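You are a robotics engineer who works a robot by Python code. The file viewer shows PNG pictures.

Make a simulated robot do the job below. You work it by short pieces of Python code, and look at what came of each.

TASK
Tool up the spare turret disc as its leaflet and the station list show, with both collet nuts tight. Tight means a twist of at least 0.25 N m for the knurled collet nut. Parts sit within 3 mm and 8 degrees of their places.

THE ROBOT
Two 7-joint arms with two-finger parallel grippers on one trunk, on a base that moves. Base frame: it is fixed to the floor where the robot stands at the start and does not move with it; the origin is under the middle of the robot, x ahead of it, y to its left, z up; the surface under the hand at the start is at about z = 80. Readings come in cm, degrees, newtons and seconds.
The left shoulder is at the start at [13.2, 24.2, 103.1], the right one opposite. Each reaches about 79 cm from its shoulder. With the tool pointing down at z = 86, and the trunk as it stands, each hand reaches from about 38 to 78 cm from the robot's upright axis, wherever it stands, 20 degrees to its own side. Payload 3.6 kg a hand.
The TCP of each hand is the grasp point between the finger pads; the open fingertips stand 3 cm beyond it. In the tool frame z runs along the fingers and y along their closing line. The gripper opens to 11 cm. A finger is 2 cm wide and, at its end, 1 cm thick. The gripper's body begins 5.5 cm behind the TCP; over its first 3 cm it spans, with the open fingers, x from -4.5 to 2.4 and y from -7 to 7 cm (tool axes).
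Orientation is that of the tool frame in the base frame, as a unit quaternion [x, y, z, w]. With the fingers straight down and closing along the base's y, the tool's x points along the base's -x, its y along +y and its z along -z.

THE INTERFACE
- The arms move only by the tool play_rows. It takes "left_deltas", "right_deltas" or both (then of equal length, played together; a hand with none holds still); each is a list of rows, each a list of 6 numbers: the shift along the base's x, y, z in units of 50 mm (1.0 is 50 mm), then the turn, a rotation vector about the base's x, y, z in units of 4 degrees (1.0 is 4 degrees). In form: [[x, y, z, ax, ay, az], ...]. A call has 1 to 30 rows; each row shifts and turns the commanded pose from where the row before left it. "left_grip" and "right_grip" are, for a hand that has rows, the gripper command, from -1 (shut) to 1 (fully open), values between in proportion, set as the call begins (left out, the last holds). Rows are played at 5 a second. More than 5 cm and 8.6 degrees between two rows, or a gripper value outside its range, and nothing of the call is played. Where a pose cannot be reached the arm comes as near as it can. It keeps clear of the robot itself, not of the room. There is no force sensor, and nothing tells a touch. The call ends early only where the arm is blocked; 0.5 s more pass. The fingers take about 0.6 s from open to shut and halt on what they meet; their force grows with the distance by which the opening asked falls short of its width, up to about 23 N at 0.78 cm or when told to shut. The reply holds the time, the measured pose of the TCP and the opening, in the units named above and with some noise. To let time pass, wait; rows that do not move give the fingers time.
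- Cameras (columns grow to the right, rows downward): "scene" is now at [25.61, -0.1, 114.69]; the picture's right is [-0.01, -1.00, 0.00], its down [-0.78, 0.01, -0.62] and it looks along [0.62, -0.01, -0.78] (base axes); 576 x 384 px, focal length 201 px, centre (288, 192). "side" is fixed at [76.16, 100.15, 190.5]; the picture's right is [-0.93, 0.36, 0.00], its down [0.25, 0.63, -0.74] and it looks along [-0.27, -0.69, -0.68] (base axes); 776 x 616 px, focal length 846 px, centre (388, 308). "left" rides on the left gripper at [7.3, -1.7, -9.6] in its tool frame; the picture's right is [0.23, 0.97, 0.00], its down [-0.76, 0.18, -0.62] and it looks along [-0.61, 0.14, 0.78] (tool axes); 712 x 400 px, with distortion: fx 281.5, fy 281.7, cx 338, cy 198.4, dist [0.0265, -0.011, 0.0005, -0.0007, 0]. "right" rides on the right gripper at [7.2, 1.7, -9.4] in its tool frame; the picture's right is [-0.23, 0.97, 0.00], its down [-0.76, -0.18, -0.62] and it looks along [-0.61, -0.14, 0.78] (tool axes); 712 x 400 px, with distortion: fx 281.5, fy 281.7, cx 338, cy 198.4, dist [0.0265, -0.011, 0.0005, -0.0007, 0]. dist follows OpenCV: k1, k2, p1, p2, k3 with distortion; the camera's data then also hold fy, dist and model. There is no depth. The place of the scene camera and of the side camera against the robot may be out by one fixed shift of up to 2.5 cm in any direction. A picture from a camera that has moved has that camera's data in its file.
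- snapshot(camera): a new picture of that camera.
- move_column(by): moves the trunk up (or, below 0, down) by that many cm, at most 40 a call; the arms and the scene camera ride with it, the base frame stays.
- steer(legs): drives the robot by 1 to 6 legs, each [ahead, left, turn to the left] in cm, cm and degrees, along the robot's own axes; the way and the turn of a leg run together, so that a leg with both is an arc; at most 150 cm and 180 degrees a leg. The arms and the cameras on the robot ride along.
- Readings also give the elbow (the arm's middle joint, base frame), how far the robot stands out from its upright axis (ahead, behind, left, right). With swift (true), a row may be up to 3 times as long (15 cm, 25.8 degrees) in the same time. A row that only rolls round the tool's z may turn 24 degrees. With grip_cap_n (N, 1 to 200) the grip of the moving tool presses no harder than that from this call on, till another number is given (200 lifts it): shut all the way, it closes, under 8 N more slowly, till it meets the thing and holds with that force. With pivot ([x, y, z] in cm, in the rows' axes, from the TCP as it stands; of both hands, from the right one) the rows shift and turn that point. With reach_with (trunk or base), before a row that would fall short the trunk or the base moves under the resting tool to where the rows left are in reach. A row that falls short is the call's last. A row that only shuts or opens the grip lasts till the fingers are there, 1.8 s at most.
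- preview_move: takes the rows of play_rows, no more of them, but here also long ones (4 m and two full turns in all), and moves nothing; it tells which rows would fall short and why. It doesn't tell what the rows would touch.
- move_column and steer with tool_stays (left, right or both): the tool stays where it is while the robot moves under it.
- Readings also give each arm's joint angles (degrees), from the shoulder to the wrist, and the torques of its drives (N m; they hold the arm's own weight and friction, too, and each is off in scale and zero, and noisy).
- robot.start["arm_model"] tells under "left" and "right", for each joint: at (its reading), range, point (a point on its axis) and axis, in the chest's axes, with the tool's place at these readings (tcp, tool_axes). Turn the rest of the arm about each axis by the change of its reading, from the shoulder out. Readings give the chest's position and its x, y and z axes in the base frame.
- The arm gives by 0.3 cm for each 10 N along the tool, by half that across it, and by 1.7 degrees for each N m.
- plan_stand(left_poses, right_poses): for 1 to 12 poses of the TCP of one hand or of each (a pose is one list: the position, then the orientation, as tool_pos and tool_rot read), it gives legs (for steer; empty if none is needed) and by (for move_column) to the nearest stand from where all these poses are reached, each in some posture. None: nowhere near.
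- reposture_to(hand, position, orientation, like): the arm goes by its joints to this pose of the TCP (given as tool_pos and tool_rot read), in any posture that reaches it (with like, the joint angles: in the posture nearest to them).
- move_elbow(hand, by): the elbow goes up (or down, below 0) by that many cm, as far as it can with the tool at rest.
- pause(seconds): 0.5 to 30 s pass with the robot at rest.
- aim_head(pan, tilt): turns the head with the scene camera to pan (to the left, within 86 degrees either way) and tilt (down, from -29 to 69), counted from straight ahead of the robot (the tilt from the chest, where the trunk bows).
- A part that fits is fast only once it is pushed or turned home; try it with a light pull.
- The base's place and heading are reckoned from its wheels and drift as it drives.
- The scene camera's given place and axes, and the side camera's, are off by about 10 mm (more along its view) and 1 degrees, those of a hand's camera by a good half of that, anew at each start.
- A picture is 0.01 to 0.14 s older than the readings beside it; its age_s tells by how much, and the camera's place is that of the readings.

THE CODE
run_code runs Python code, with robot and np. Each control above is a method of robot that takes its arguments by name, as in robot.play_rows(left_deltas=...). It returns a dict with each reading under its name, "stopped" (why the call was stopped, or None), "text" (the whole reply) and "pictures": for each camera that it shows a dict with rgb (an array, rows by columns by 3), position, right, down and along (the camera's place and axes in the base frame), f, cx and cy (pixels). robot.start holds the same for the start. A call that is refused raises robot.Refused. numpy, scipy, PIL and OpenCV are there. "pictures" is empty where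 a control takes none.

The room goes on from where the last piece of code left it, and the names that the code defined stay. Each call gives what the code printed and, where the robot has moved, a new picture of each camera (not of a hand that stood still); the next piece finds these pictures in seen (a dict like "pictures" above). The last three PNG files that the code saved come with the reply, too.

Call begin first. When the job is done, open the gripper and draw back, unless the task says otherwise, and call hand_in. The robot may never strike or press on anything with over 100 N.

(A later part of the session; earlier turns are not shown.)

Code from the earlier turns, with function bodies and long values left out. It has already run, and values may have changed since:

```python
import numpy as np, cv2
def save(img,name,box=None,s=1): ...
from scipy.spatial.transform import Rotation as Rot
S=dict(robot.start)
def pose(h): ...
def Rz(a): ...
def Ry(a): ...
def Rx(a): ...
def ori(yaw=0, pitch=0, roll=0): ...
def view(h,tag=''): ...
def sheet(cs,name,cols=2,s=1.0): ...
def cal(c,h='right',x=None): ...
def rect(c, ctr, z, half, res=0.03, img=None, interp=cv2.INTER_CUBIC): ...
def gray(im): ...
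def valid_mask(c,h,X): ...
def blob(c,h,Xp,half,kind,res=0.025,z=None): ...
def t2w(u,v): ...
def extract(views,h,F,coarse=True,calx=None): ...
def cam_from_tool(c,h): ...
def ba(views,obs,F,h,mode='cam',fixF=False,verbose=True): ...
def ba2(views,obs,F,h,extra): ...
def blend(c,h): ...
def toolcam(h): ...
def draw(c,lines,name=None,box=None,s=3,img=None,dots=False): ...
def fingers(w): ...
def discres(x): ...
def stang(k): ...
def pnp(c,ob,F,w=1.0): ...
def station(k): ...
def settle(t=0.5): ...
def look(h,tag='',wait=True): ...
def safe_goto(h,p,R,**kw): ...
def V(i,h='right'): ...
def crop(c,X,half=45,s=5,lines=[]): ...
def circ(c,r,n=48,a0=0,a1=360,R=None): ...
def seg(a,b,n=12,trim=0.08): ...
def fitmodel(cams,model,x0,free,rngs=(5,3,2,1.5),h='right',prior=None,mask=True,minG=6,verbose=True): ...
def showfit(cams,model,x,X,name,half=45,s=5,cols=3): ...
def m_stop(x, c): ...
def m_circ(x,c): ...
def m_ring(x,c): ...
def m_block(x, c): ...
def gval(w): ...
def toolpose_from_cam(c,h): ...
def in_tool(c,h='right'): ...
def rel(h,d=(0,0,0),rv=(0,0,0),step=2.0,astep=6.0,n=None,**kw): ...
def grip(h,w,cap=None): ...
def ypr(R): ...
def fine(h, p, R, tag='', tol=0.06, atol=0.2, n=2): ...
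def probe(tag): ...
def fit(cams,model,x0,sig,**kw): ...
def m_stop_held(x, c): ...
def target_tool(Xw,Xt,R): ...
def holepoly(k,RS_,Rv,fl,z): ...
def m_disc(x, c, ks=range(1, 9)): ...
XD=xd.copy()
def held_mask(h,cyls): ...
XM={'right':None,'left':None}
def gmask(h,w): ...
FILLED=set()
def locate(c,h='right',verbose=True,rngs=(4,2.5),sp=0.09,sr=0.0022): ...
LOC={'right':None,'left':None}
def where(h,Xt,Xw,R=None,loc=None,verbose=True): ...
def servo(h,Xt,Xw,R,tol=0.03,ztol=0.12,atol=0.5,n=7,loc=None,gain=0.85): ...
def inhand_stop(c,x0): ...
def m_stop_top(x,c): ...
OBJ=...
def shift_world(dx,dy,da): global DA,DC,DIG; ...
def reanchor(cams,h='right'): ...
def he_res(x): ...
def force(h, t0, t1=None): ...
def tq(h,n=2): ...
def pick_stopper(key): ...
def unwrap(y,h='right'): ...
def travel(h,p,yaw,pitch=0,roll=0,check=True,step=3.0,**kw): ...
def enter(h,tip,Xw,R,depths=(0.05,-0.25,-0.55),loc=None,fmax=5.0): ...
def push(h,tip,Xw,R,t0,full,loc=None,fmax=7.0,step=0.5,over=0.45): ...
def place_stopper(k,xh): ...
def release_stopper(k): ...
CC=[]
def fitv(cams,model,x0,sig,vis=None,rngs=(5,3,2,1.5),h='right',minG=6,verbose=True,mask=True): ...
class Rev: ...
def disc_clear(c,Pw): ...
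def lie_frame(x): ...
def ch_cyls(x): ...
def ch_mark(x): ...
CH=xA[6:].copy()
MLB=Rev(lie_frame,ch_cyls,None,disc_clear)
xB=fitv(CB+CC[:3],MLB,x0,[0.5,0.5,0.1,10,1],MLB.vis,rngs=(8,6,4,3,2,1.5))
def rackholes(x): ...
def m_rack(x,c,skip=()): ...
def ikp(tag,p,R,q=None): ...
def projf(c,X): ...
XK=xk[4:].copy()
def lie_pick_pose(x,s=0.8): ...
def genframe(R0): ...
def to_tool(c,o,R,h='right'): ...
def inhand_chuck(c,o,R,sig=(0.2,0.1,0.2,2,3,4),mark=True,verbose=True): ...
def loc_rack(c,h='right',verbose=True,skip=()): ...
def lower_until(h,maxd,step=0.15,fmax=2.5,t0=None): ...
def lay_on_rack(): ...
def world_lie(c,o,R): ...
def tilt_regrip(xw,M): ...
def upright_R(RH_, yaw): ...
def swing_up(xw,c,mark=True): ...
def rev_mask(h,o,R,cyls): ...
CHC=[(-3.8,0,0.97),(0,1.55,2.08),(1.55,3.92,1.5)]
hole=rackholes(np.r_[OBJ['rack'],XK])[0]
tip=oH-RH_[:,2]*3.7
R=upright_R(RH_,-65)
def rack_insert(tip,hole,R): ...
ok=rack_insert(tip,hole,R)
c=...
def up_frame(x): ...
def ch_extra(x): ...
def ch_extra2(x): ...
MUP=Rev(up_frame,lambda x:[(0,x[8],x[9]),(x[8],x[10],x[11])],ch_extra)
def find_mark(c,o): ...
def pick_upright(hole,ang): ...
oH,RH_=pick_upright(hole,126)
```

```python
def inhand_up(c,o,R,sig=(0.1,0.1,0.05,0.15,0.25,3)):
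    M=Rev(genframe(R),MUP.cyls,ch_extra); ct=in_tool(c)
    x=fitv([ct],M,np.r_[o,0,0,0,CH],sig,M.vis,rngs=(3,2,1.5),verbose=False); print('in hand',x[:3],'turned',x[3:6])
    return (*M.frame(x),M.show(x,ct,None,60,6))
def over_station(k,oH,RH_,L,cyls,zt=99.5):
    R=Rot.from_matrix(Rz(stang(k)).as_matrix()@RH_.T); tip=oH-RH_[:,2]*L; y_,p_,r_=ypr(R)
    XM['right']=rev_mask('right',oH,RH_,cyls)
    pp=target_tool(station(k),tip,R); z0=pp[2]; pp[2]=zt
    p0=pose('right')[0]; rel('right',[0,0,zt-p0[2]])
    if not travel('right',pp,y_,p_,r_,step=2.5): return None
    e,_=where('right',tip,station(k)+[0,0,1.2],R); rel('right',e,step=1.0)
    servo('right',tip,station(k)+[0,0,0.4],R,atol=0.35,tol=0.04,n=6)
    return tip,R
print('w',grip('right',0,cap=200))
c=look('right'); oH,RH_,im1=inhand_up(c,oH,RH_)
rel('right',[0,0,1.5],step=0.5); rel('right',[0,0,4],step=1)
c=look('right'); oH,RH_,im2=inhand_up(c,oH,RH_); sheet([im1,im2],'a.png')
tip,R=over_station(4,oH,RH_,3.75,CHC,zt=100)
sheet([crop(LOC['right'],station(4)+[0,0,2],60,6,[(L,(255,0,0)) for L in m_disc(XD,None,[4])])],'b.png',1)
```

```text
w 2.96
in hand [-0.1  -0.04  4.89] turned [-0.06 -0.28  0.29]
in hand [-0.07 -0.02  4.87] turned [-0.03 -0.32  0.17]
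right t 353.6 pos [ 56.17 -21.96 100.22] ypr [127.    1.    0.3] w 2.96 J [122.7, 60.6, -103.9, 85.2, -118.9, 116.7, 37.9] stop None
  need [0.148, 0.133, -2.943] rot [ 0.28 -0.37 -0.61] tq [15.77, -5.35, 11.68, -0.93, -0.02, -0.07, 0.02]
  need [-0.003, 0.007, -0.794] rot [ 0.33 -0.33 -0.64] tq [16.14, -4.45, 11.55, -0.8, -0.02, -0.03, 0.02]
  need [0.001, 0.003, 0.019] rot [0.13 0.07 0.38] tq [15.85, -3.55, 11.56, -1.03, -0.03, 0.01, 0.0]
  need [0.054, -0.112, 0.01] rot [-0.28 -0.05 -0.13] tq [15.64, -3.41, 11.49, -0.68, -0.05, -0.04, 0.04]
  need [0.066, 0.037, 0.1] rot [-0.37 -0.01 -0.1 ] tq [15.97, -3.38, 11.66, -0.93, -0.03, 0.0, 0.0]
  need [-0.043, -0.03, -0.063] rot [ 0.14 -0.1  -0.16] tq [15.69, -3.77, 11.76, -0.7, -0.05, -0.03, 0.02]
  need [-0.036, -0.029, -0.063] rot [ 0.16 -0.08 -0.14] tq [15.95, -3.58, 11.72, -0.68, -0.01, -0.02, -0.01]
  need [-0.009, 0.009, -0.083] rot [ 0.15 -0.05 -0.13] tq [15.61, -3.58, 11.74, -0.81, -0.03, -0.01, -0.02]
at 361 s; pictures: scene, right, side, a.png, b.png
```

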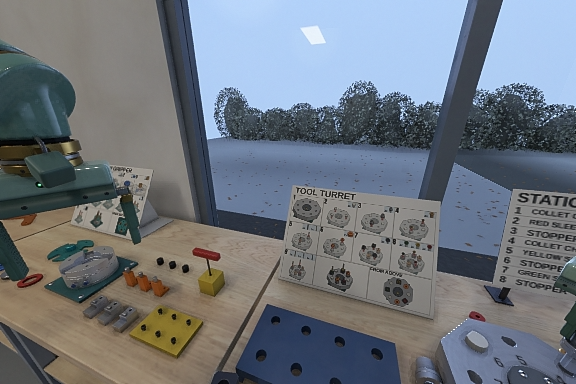

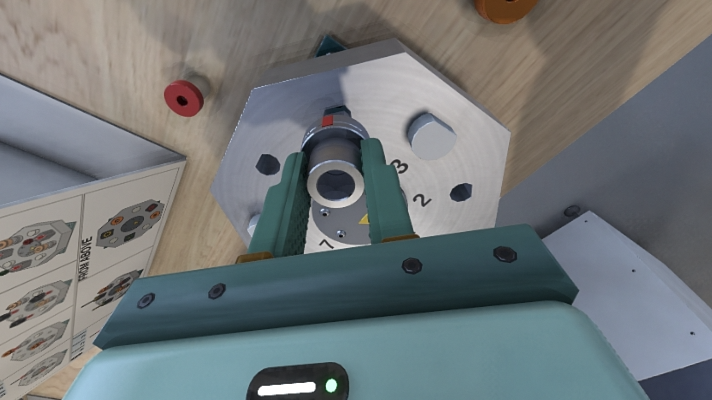

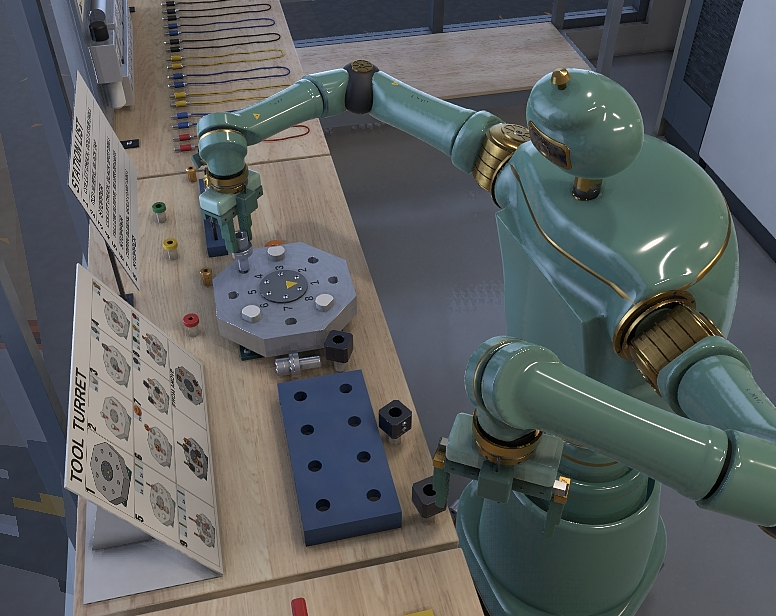

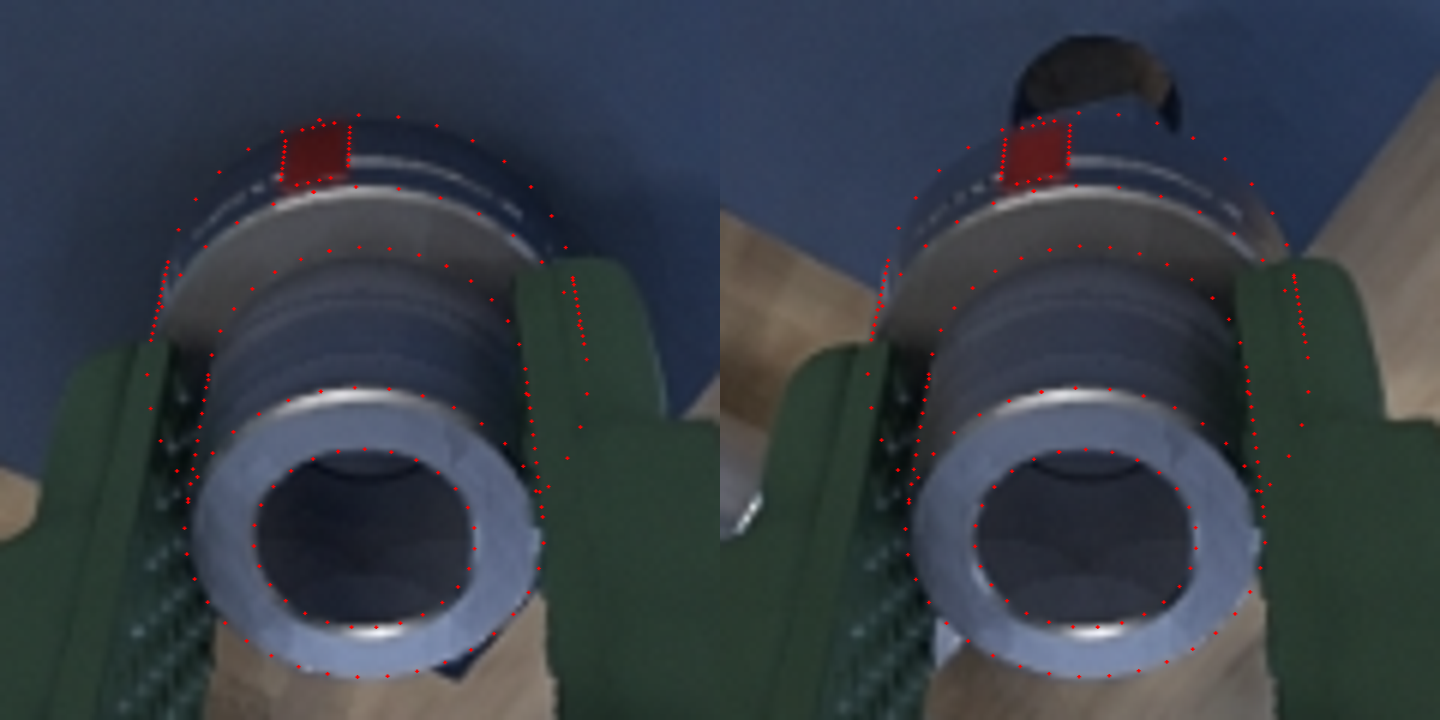

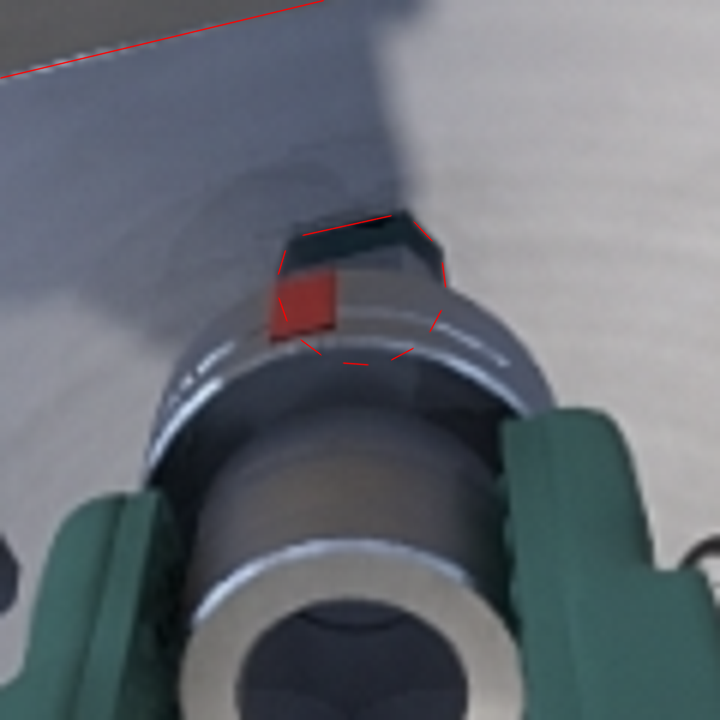

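```python
ok,t0=enter('right',tip,station(4),R,depths=(0.05,-0.25,-0.55,-0.9),fmax=6)
if ok: print(push('right',tip,station(4),R,t0,3.75,fmax=9,step=0.6))
sheet([crop(LOC['right'],station(4)+[0,0,2],60,6)],'b.png',1)
```

```text
depth -0.05 lat [0.033, 0.047] F [ 0.5 -0.2 -0.8] rot [ 0.08 -0.07 -0.14]
  depth 0.15 lat [-0.011, 0.043] F [ 5.9 -0.1  3.2] rot [ 0.13  0.26 -0.08]
  depth 0.19 lat [-0.021, 0.053] F [ 1.5 -2.  11.2] rot [ 0.24  0.25 -0.05]
BLOCKED?
at 366 s; pictures: scene, right, side, b.png
```

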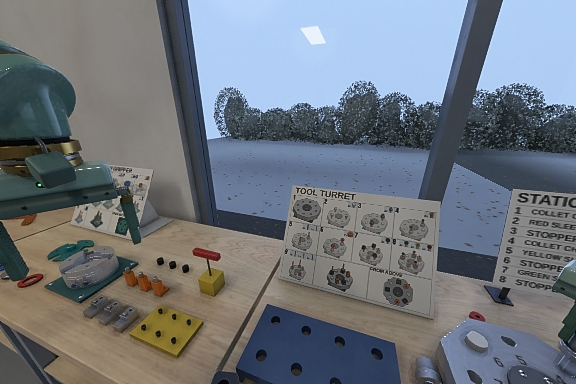

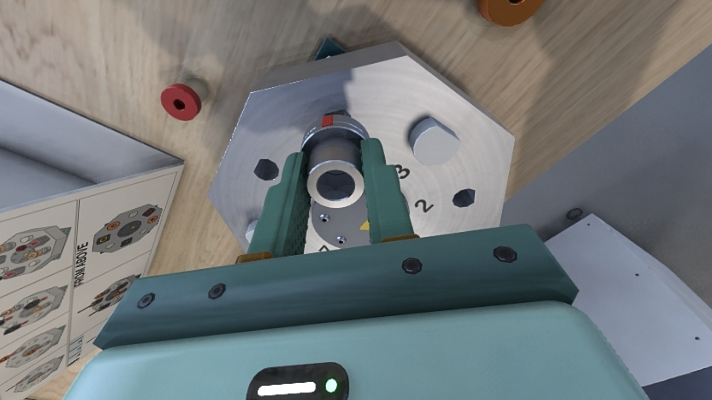

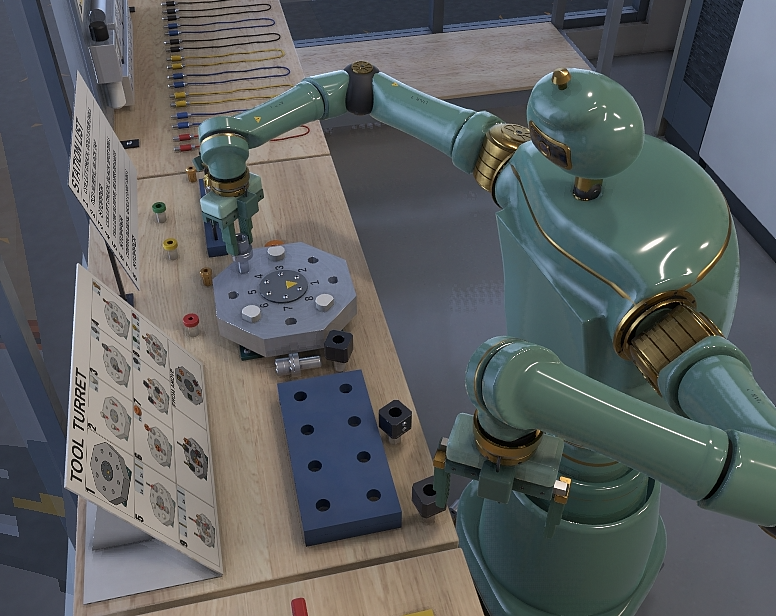

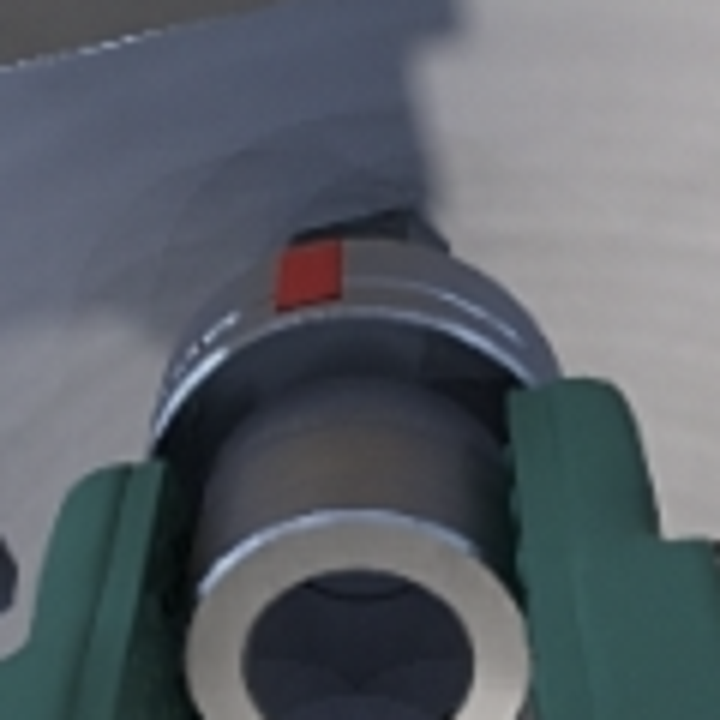

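```python
rel('right',[0,0,0.5],step=0.25); e,_=where('right',tip,station(4),R); c=LOC['right']
def flat_edges(x): # x[15]: flat distance, x[16]: half width, x[17]: chamfer start, x[18]: tip length, x[19]: tip flat distance, x[20] tip half width
    f,w,L,Lt,ft,wt=x[15:21]
    return [seg([f,w,-L],[f,w,-0.4],12),seg([f,-w,-L],[f,-w,-0.4],12),seg([f,-w,-L],[f,w,-L],8,.15),seg([ft,-wt,-Lt],[ft,wt,-Lt],8,.15)]
def m_flat(x,c_):
    o,R_=lie_frame(x); return [l@R_.T+o for l in flat_edges(x)+ch_mark(x)]
for i in (CC[0]['id'],CC[1]['id'],CC[2]['id']): pass
xf=fitv(CC,m_flat,np.r_[63.793,6.788,81.924,-14.589,0.215,11.18,CH,0.72,0.62,3.6,3.8,0.52,0.5],[0]*15+[0.2,0.2,0.3,0.3,0.3,0],rngs=(3,2,1.5))
def enh(im,g=0.6): 
    f=(im/255.)**g; f=(f-f.min())/(np.percentile(f,99)-f.min()); return np.clip(f*255,0,255).astype(np.uint8)
ct=in_tool(c); L=[(l@RH_.T+oH,(255,0,0)) for l in flat_edges(xf)[2:]]
a=crop(ct,tip,20,18); b=crop(ct,tip,20,18,L)
sheet([enh(a),b],'a.png')
sheet([crop(c_,[61,7.5,82.5],35,7,[(l,(255,0,0)) for l in m_flat(xf,0)]) for c_ in CC[:3]],'b.png',3)
```

```text
need [-0.001, 0.02, 0.144] rot [ 0.23  0.11 -0.11] tq [14.97, -4.28, 11.19, -0.39, 0.33, 0.28, 0.05]
fit [63.793, 6.788, 81.924, -14.589, 0.215, 11.18, 3.612, 0.971, 1.545, 2.08, 3.915, 1.505, 0.307, 0.193, 1.375, 0.831, 0.661, 3.581, 3.665, 0.51, 0.5] n [64, 64, 64, 56, 64] mad 0.198
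at 367 s; pictures: scene, side, a.png, b.png
```

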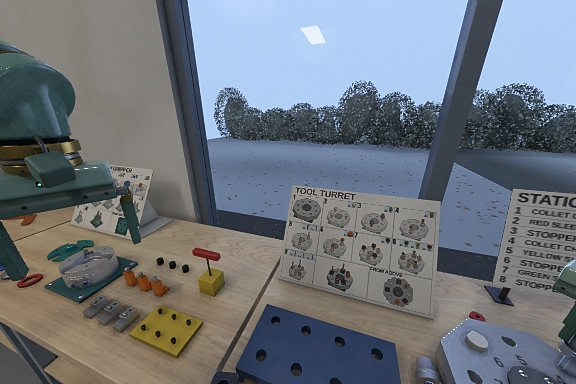

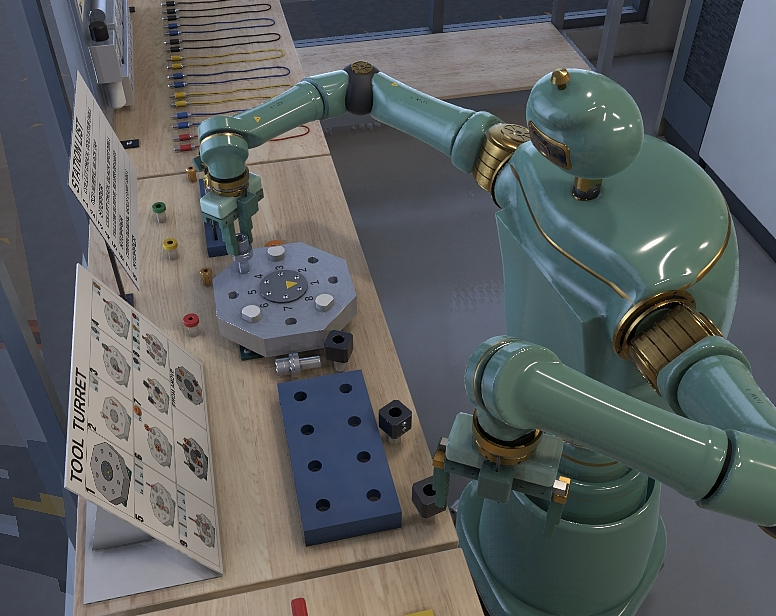

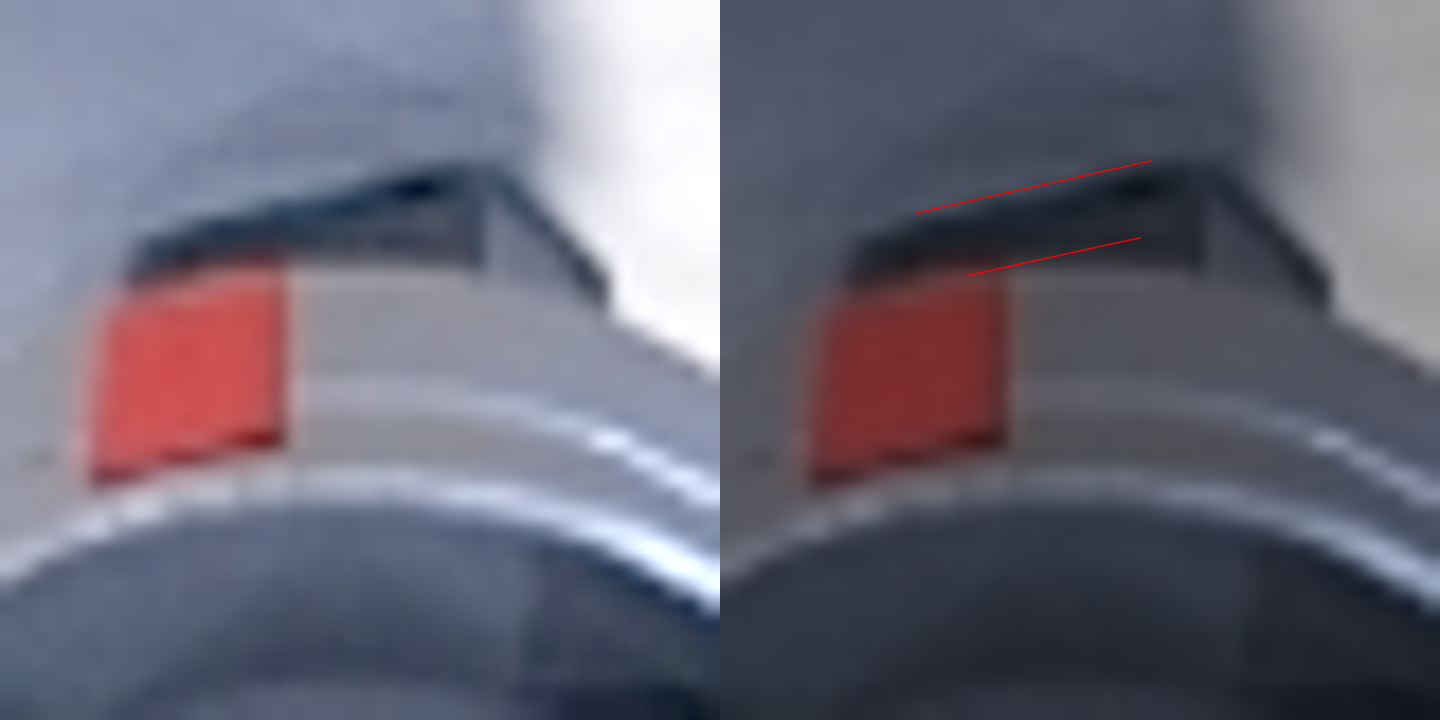

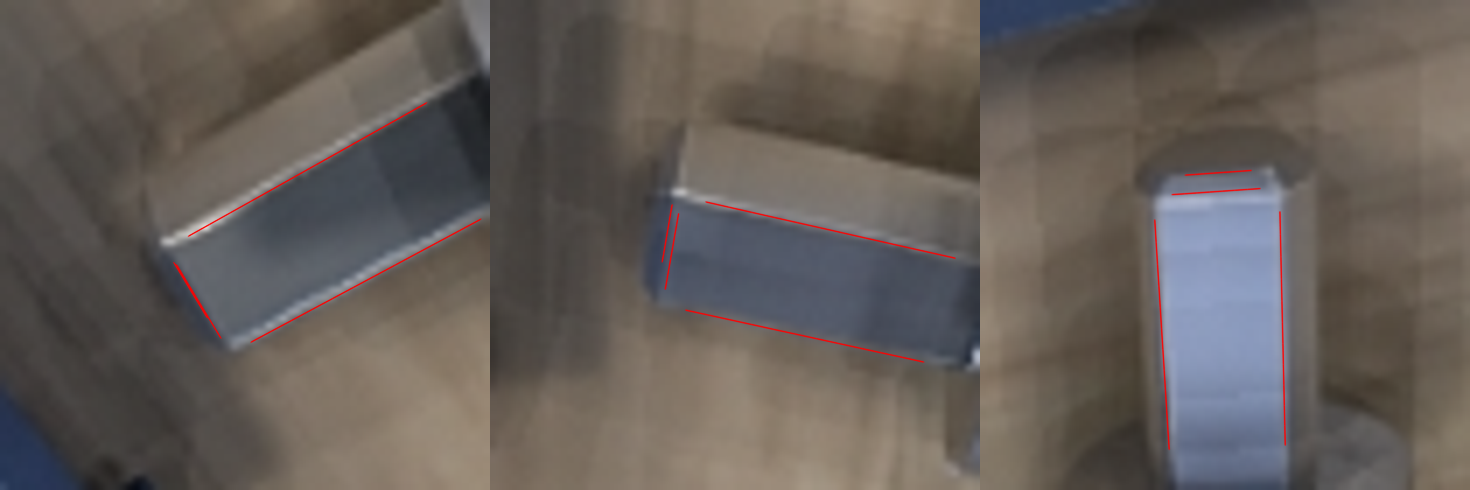

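```python
rel('right',[0,0,0.45],step=0.25)
off=np.array([0.065,-0.055,0])
servo('right',tip,station(4)+off+[0,0,0.25],R,atol=0.5,tol=0.03,n=6)
c0=LOC['right']
ok,t0=enter('right',tip,station(4)+off,R,depths=(0.0,-0.25,-0.5),fmax=6)
sheet([enh(crop(in_tool(k_),tip,20,18)) for k_ in(c0,LOC['right'])],'a.png')
```

```text
need [0.084, -0.121, 0.009] rot [ 0.12 -0.08 -0.15] tq [15.85, -3.28, 11.81, -0.56, -0.02, -0.03, 0.01]
  need [-0.007, 0.007, -0.105] rot [ 0.08 -0.04 -0.12] tq [15.72, -3.08, 11.93, -0.59, -0.02, -0.04, 0.03]
  depth 0.03 lat [0.004, 0.001] F [-0.9 -0.7 -0.1] rot [ 0.07 -0.05 -0.13]
  depth 0.28 lat [0.028, 0.022] F [ 4.   1.4 -1.5] rot [ 0.05  0.03 -0.12]
  depth 0.44 lat [0.029, 0.014] F [-3.8  0.7  0.8] rot [-0.05 -0.28 -0.13]
at 374 s; pictures: scene, side, a.png
```

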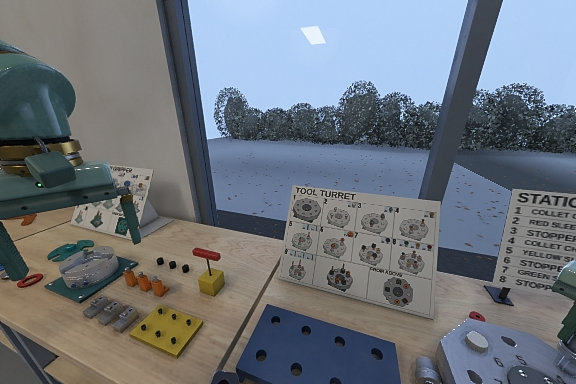

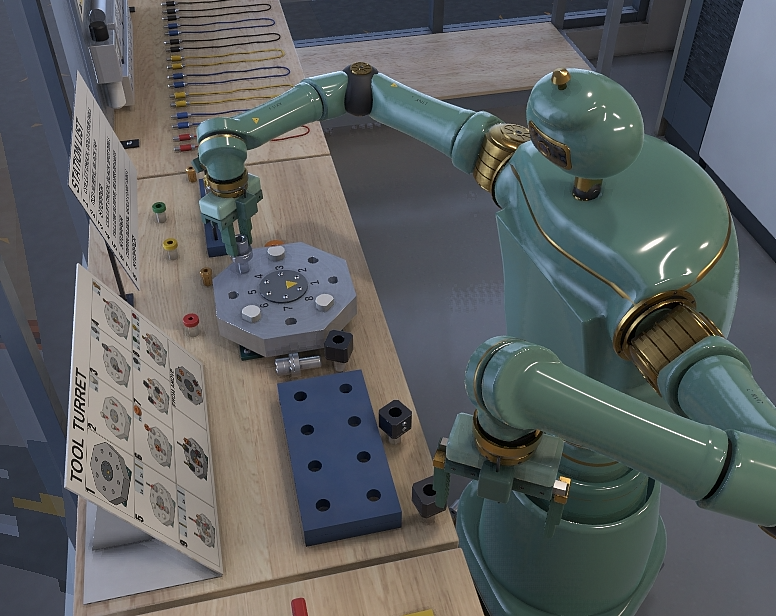

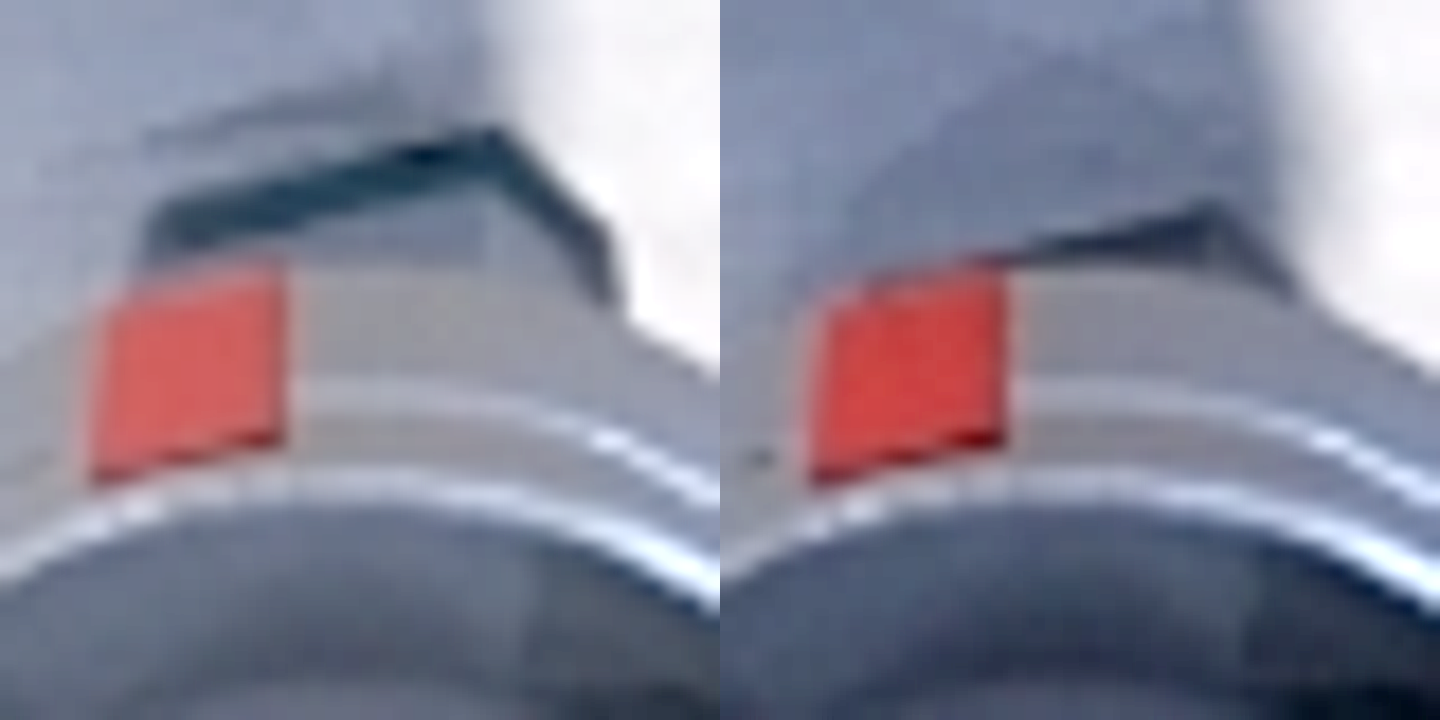

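```python
def push2(h,tip,Xw,R,t0,full,loc=None,fmax=8.0,step=0.5,over=0.5):
    e,_=where(h,tip,Xw,R,loc,verbose=False); cmd=e[2]; F=force(h,t0,tq(h,2))
    while cmd<full+over:
        st=float(np.clip(full-0.1-cmd,0.15,step)); lat=np.where(np.abs(F[:2])>2.2,F[:2],0)*0.008
        rel(h,[lat[0],lat[1],-st],step=0.25); cmd+=st
        e,rv=where(h,tip,Xw,R,loc,verbose=False); F=force(h,t0,tq(h,2))
        print('  cmd',round(cmd,2),'depth',round(e[2],2),'lat',np.round(e[:2],3).tolist(),'F',np.round(F,1),'rot',rv)
        if F[2]>fmax: break
    return e[2],cmd
print(push2('right',tip,station(4),R,t0,3.75,step=0.4))
```

```text
cmd 0.84 depth 0.69 lat [-0.039, 0.072] F [ 0.5  0.9 -0.7] rot [ 0.06 -0.28 -0.15]
  cmd 1.24 depth 1.24 lat [-0.033, 0.069] F [ 3.5  1.1 -2.1] rot [-0.06 -0.03 -0.12]
  cmd 1.64 depth 1.61 lat [-0.031, 0.068] F [ 0.4  0.9 -0.8] rot [-0.02 -0.21 -0.11]
  cmd 2.04 depth 2.03 lat [-0.021, 0.054] F [-1.1 -1.6  0.3] rot [ 0.29 -0.2  -0.12]
  cmd 2.44 depth 2.35 lat [-0.024, 0.053] F [0.7 0.2 0.9] rot [ 0.08 -0.11 -0.12]
  cmd 2.84 depth 2.84 lat [-0.025, 0.061] F [ 5.4  2.1 -2.7] rot [ 0.04  0.04 -0.15]
  cmd 3.24 depth 3.21 lat [-0.017, 0.051] F [ 0.6  1.2 -0.2] rot [-0.08 -0.1  -0.13]
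  cmd 3.64 depth 3.35 lat [-0.019, 0.046] F [-1.1  2.2  4.7] rot [-0.09 -0.16 -0.19]
  cmd 3.79 depth 3.63 lat [-0.012, 0.048] F [-3.3  0.9  3.8] rot [-0.04 -0.13 -0.1 ]
  cmd 3.94 depth 3.76 lat [-0.002, 0.047] F [0.5 1.1 1.9] rot [-0.01 -0.14 -0.11]
  cmd 4.09 depth 3.77 lat [-0.017, 0.048] F [2.1 1.  4.2] rot [ 0.02  0.02 -0.15]
  cmd 4.24 depth 3.77 lat [-0.022, 0.049] F [1.9 0.3 9.4] rot [ 0.1   0.15 -0.14]
(np.float64(3.773081639931206), np.float64(4.237658087021489))
at 394 s; pictures: scene, right, side
```

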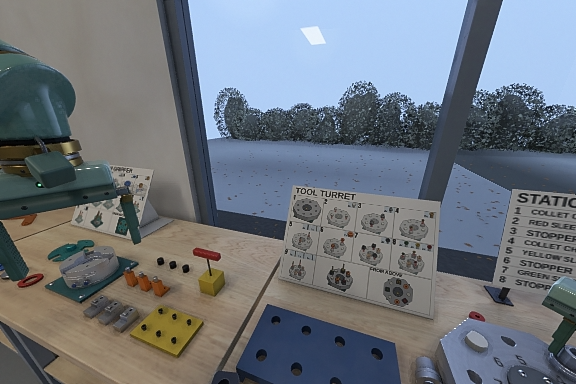

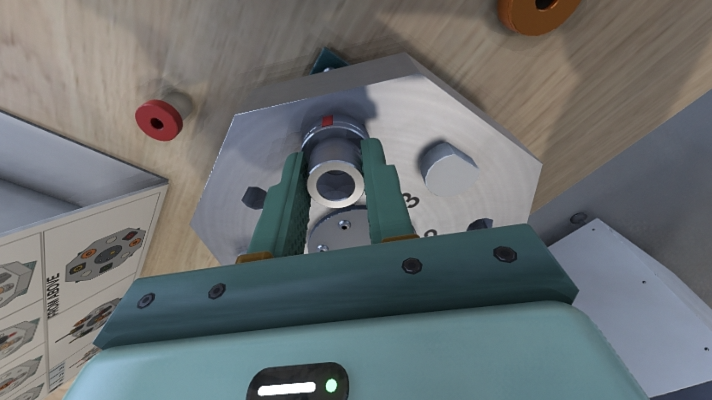

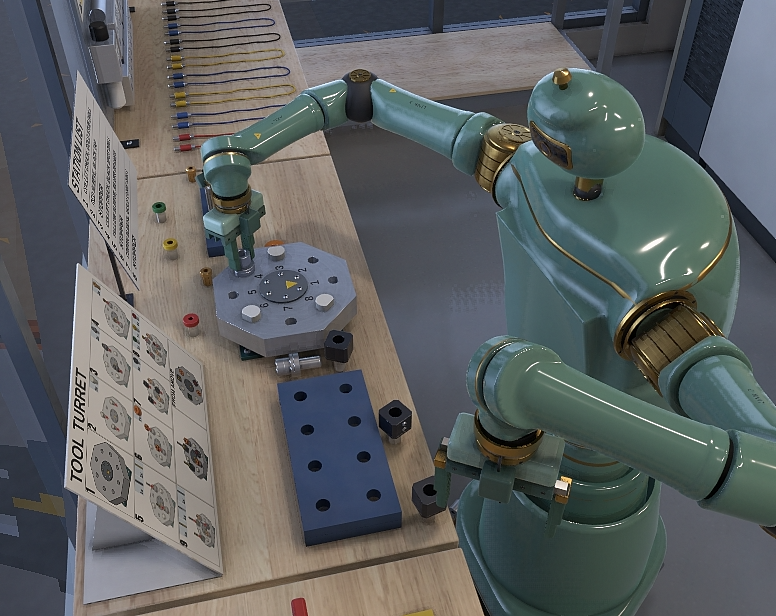

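```python
for st in (0.4,0.12,0.12,0.12,-0.3,-0.25,-0.2):
    rel('right',[0,0,st],step=0.25); e,rv=where('right',tip,station(4),R,verbose=False); F=force('right',t0,tq('right',3)); print(st,'depth',round(e[2],2),'F',np.round(F,1))
```

```text
0.4 depth 3.76 F [2.  1.2 0.3]
0.12 depth 3.75 F [ 1.7  1.5 -5.6]
0.12 depth 3.58 F [ 1.4 -0.7 -4.3]
0.12 depth 3.55 F [ 0.1 -1.  -4.7]
-0.3 depth 3.72 F [ 0.8 -0.1 -0.3]
-0.25 depth 3.76 F [1.3 0.2 1.7]
-0.2 depth 3.77 F [ 1.  -0.2  5.2]
at 408 s; pictures: scene, side
```

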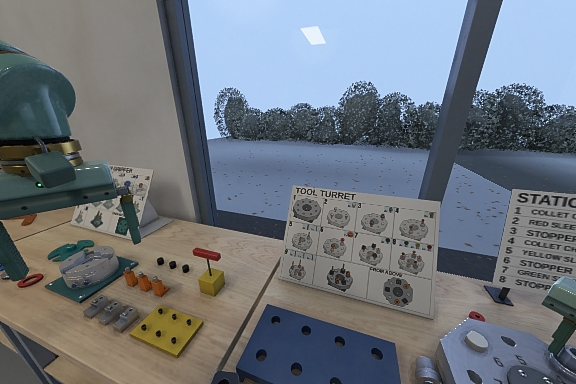

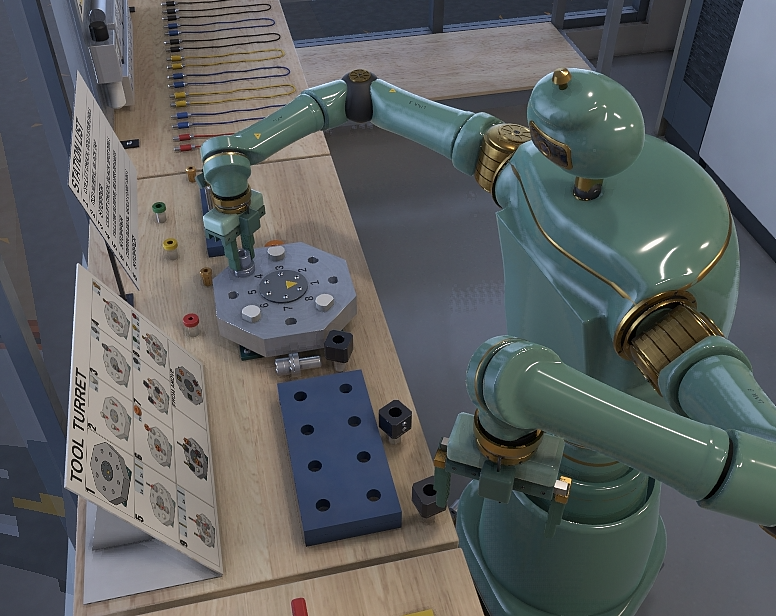

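```python
def release_chuck(k):
    rel('right',[0,0,-0.15]); rel('right',[0,0,0.3]); grip('right',4.8); rel('right',[0,0,3.5],step=1); XM['right']=None; FILLED.add(k)
    c=locate(look('right'))
    x=fitv([c],MUP,np.r_[station(k),stang(k),0,0,CH],[0.3,0.3,0.3,5],MUP.vis,rngs=(3,2,1.5)); print('off',x[:3]-station(k),x[3]-stang(k))
    save(MUP.show(x,c,None,60,6),'a.png'); rel('right',[0,0,3.5]); OBJ['c%d'%k]=x[:4].copy()
release_chuck(4)
oB,RB=lie_frame(xB); gB=oB+RB[:,2]*1.96
travel('right',[gB[0],gB[1],98],xB[3]-90,grip=gval(5.0))
c=fine('right',[gB[0],gB[1],92],ori(xB[3]-90),n=1); c=locate(c)
x=fitv([c],MLB,xB,[0.3,0.3,0.05,3],MLB.vis,rngs=(4,2,1.5))
save(MLB.show(x,c,None,90,4),'b.png')
```

```text
fit [0.076, -0.068, 0.012, 0.002, -0.001, -0.001] n [154] mad 0.103
fit [55.967, -21.708, 87.393, 307.117, 0.0, 0.0, 3.612, 0.971, 1.545, 2.08, 3.915, 1.505, 0.307, 0.193, 1.375] n [172] mad 0.202
off [-0.    0.02 -0.03] 0.02221301556318167
right t 417.4 pos [54.02 -0.35 97.94] ypr [-99.8   0.1   0.2] w 4.98 J [120.9, 40.0, -104.5, 100.4, -109.1, 103.0, -54.2] stop None
fine [54.01 -0.56 91.73] [-99.87  -0.26   0.04] err [0.14 0.1  0.27] [-0.25  0.08 -0.21]
fit [0.049, 0.054, -0.044, 0.003, -0.0, 0.001] n [46] mad 0.077
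fit [52.176, -0.189, 81.978, -9.548, -0.012, 90.0, 3.612, 0.971, 1.545, 2.08, 3.915, 1.505, 0.307, 0.193, 1.375] n [140] mad 0.173
at 420 s; pictures: scene, right, side, a.png, b.png
```

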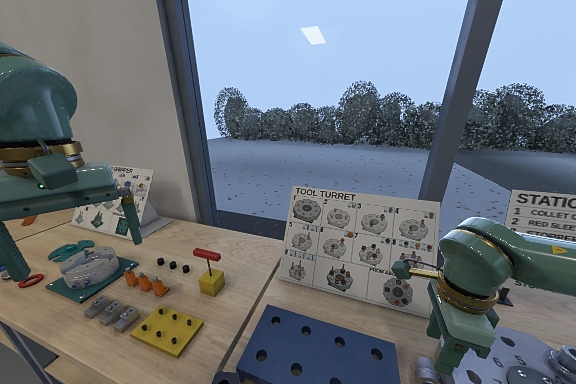

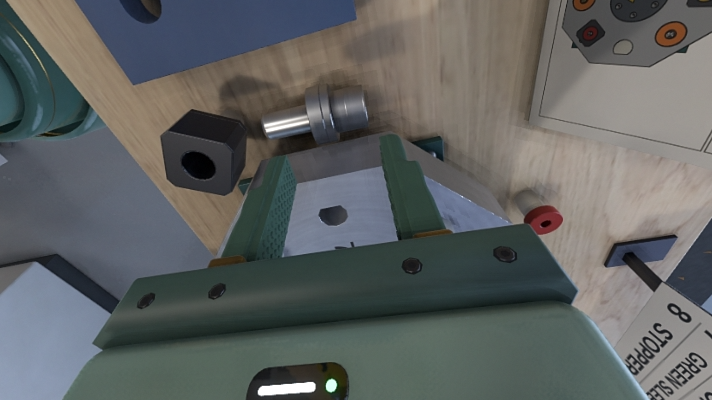

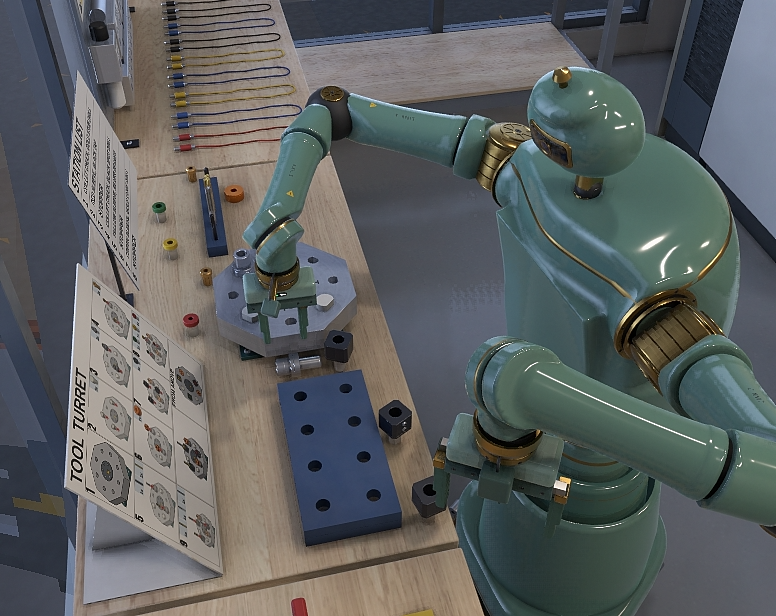

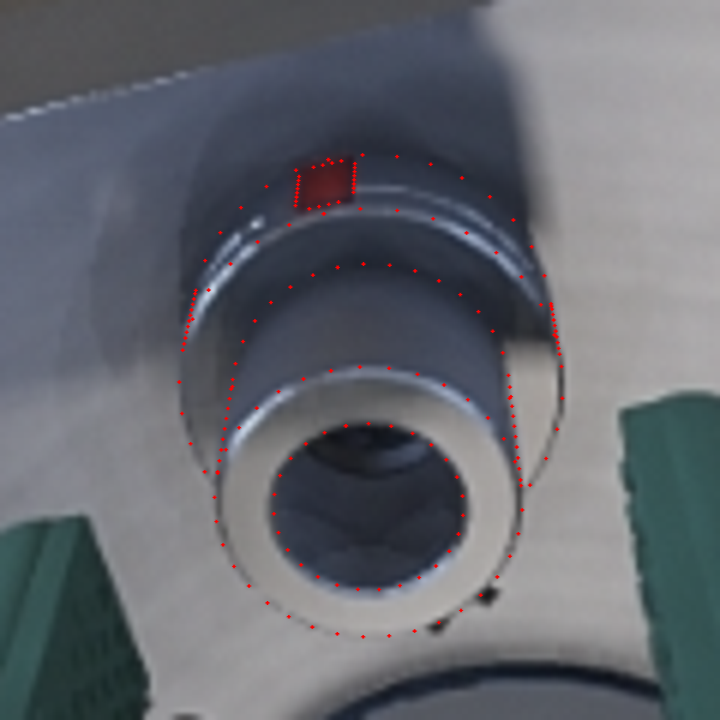

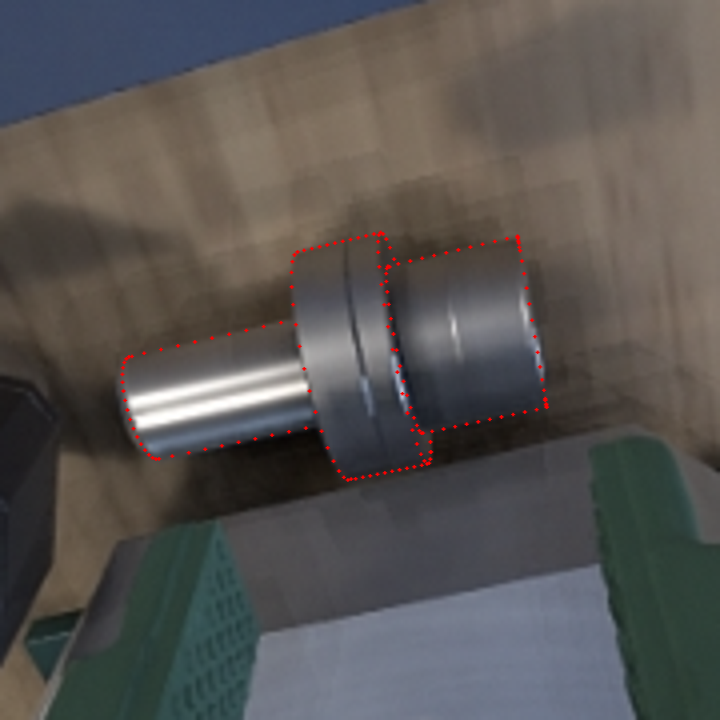

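```python
xB=x.copy(); xB[2]=81.93
def gpB(x): 
    o_,R_=lie_frame(x); return o_+R_[:,2]*1.96+Rz(x[3]).apply([0,0.1,0])
for z in(88.5,86.8):
    pe,Re=toolpose_from_cam(c,'right'); rel('right',np.r_[gpB(xB)[:2],z]-pe,step=0.8)
    c=look('right'); xB=fitv([c],MLB,xB,[0.3,0.3,0.04,3],MLB.vis,rngs=(4,2,1.5))
t0=tq('right',3)
pe,Re=toolpose_from_cam(c,'right'); rel('right',np.r_[gpB(xB)[:2],xB[2]+0.97+0.1+3]-pe,step=0.3)
c=look('right'); xB=fitv([c],MLB,xB,[0.3,0.3,0.04,3],MLB.vis,rngs=(4,2,1.5)); oH,RH_=to_tool(c,*lie_frame(xB)); print(oH,force('right',t0,tq('right',2)))
save(MLB.show(xB,c,None,90,5),'b.png')
```

```text
fit [52.257, -0.037, 81.944, -9.514, -0.012, 90.0, 3.612, 0.971, 1.545, 2.08, 3.915, 1.505, 0.307, 0.193, 1.375] n [135] mad 0.195
fit [52.254, -0.108, 81.95, -9.38, -0.012, 90.0, 3.612, 0.971, 1.545, 2.08, 3.915, 1.505, 0.307, 0.193, 1.375] n [131] mad 0.166
fit [52.279, -0.034, 81.924, -9.539, -0.012, 90.0, 3.612, 0.971, 1.545, 2.08, 3.915, 1.505, 0.307, 0.193, 1.375] n [140] mad 0.168
[-0.17 -1.95  4.11] [ 0.1  -0.01  0.6 ]
at 426 s; pictures: scene, right, side, b.png
```

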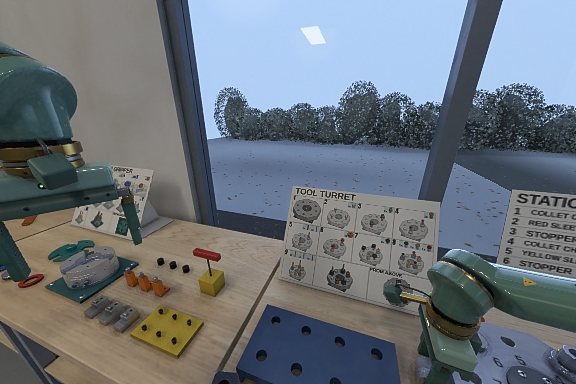

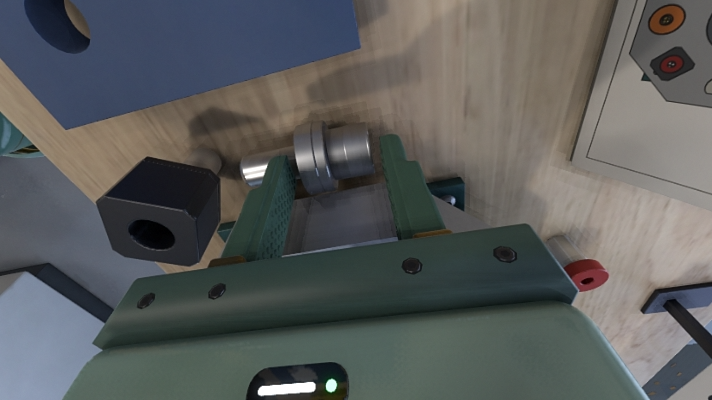

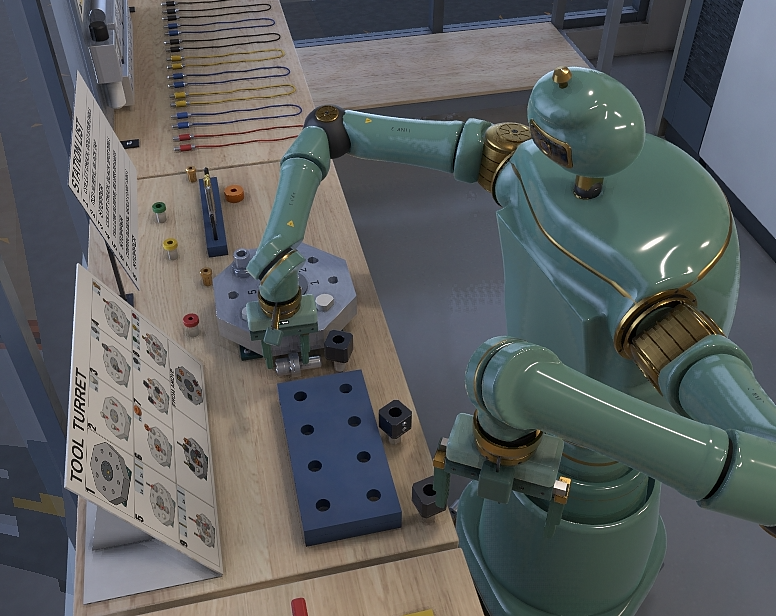

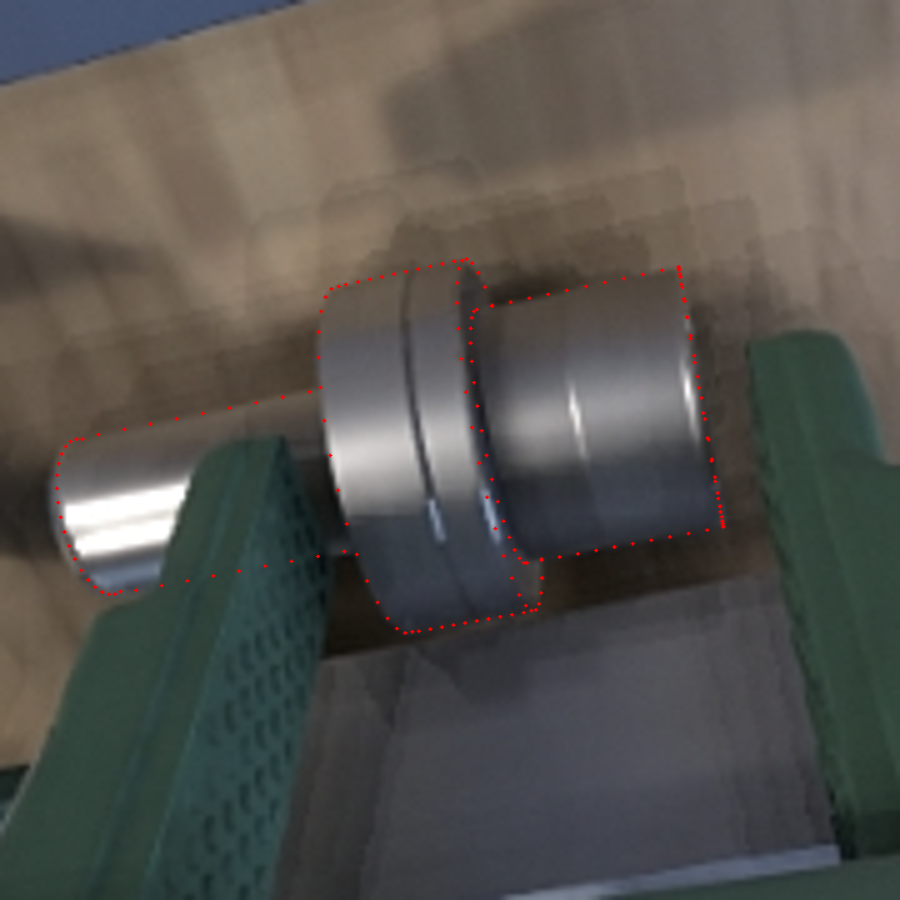

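```python
print(grip('right',0,cap=18))
c=look('right'); oH,RH_,im0=inhand_chuck(c,oH,RH_,sig=(0.2,0.2,0.1,2,2,0),mark=False)
rel('right',[0,0,0.25]); c=look('right'); o2,R2,im1=inhand_chuck(c,oH,RH_,sig=(0.2,0.2,0.1,2,2,0),mark=False)
rel('right',[2.5,0.3,0],step=0.5); c=look('right'); o3_,R3,im2=inhand_chuck(c,o2,R2,sig=(0.2,0.2,0.1,2,2,0),mark=False)
print(force('right',t0,tq('right',2)),S['right_width'])
sheet([im1,im2],'a.png')
```

```text
3.98
in hand [-0.25 -2.07  4.3 ] turned [0.12 1.09 0.  ]
in hand [-0.24 -2.08  4.28] turned [0.07 0.06 0.  ]
in hand [-0.23 -2.03  4.21] turned [ 1.2  -1.37  0.  ]
[-0.62 -0.39 -4.65] 3.98
at 431 s; pictures: scene, right, side, a.png
```

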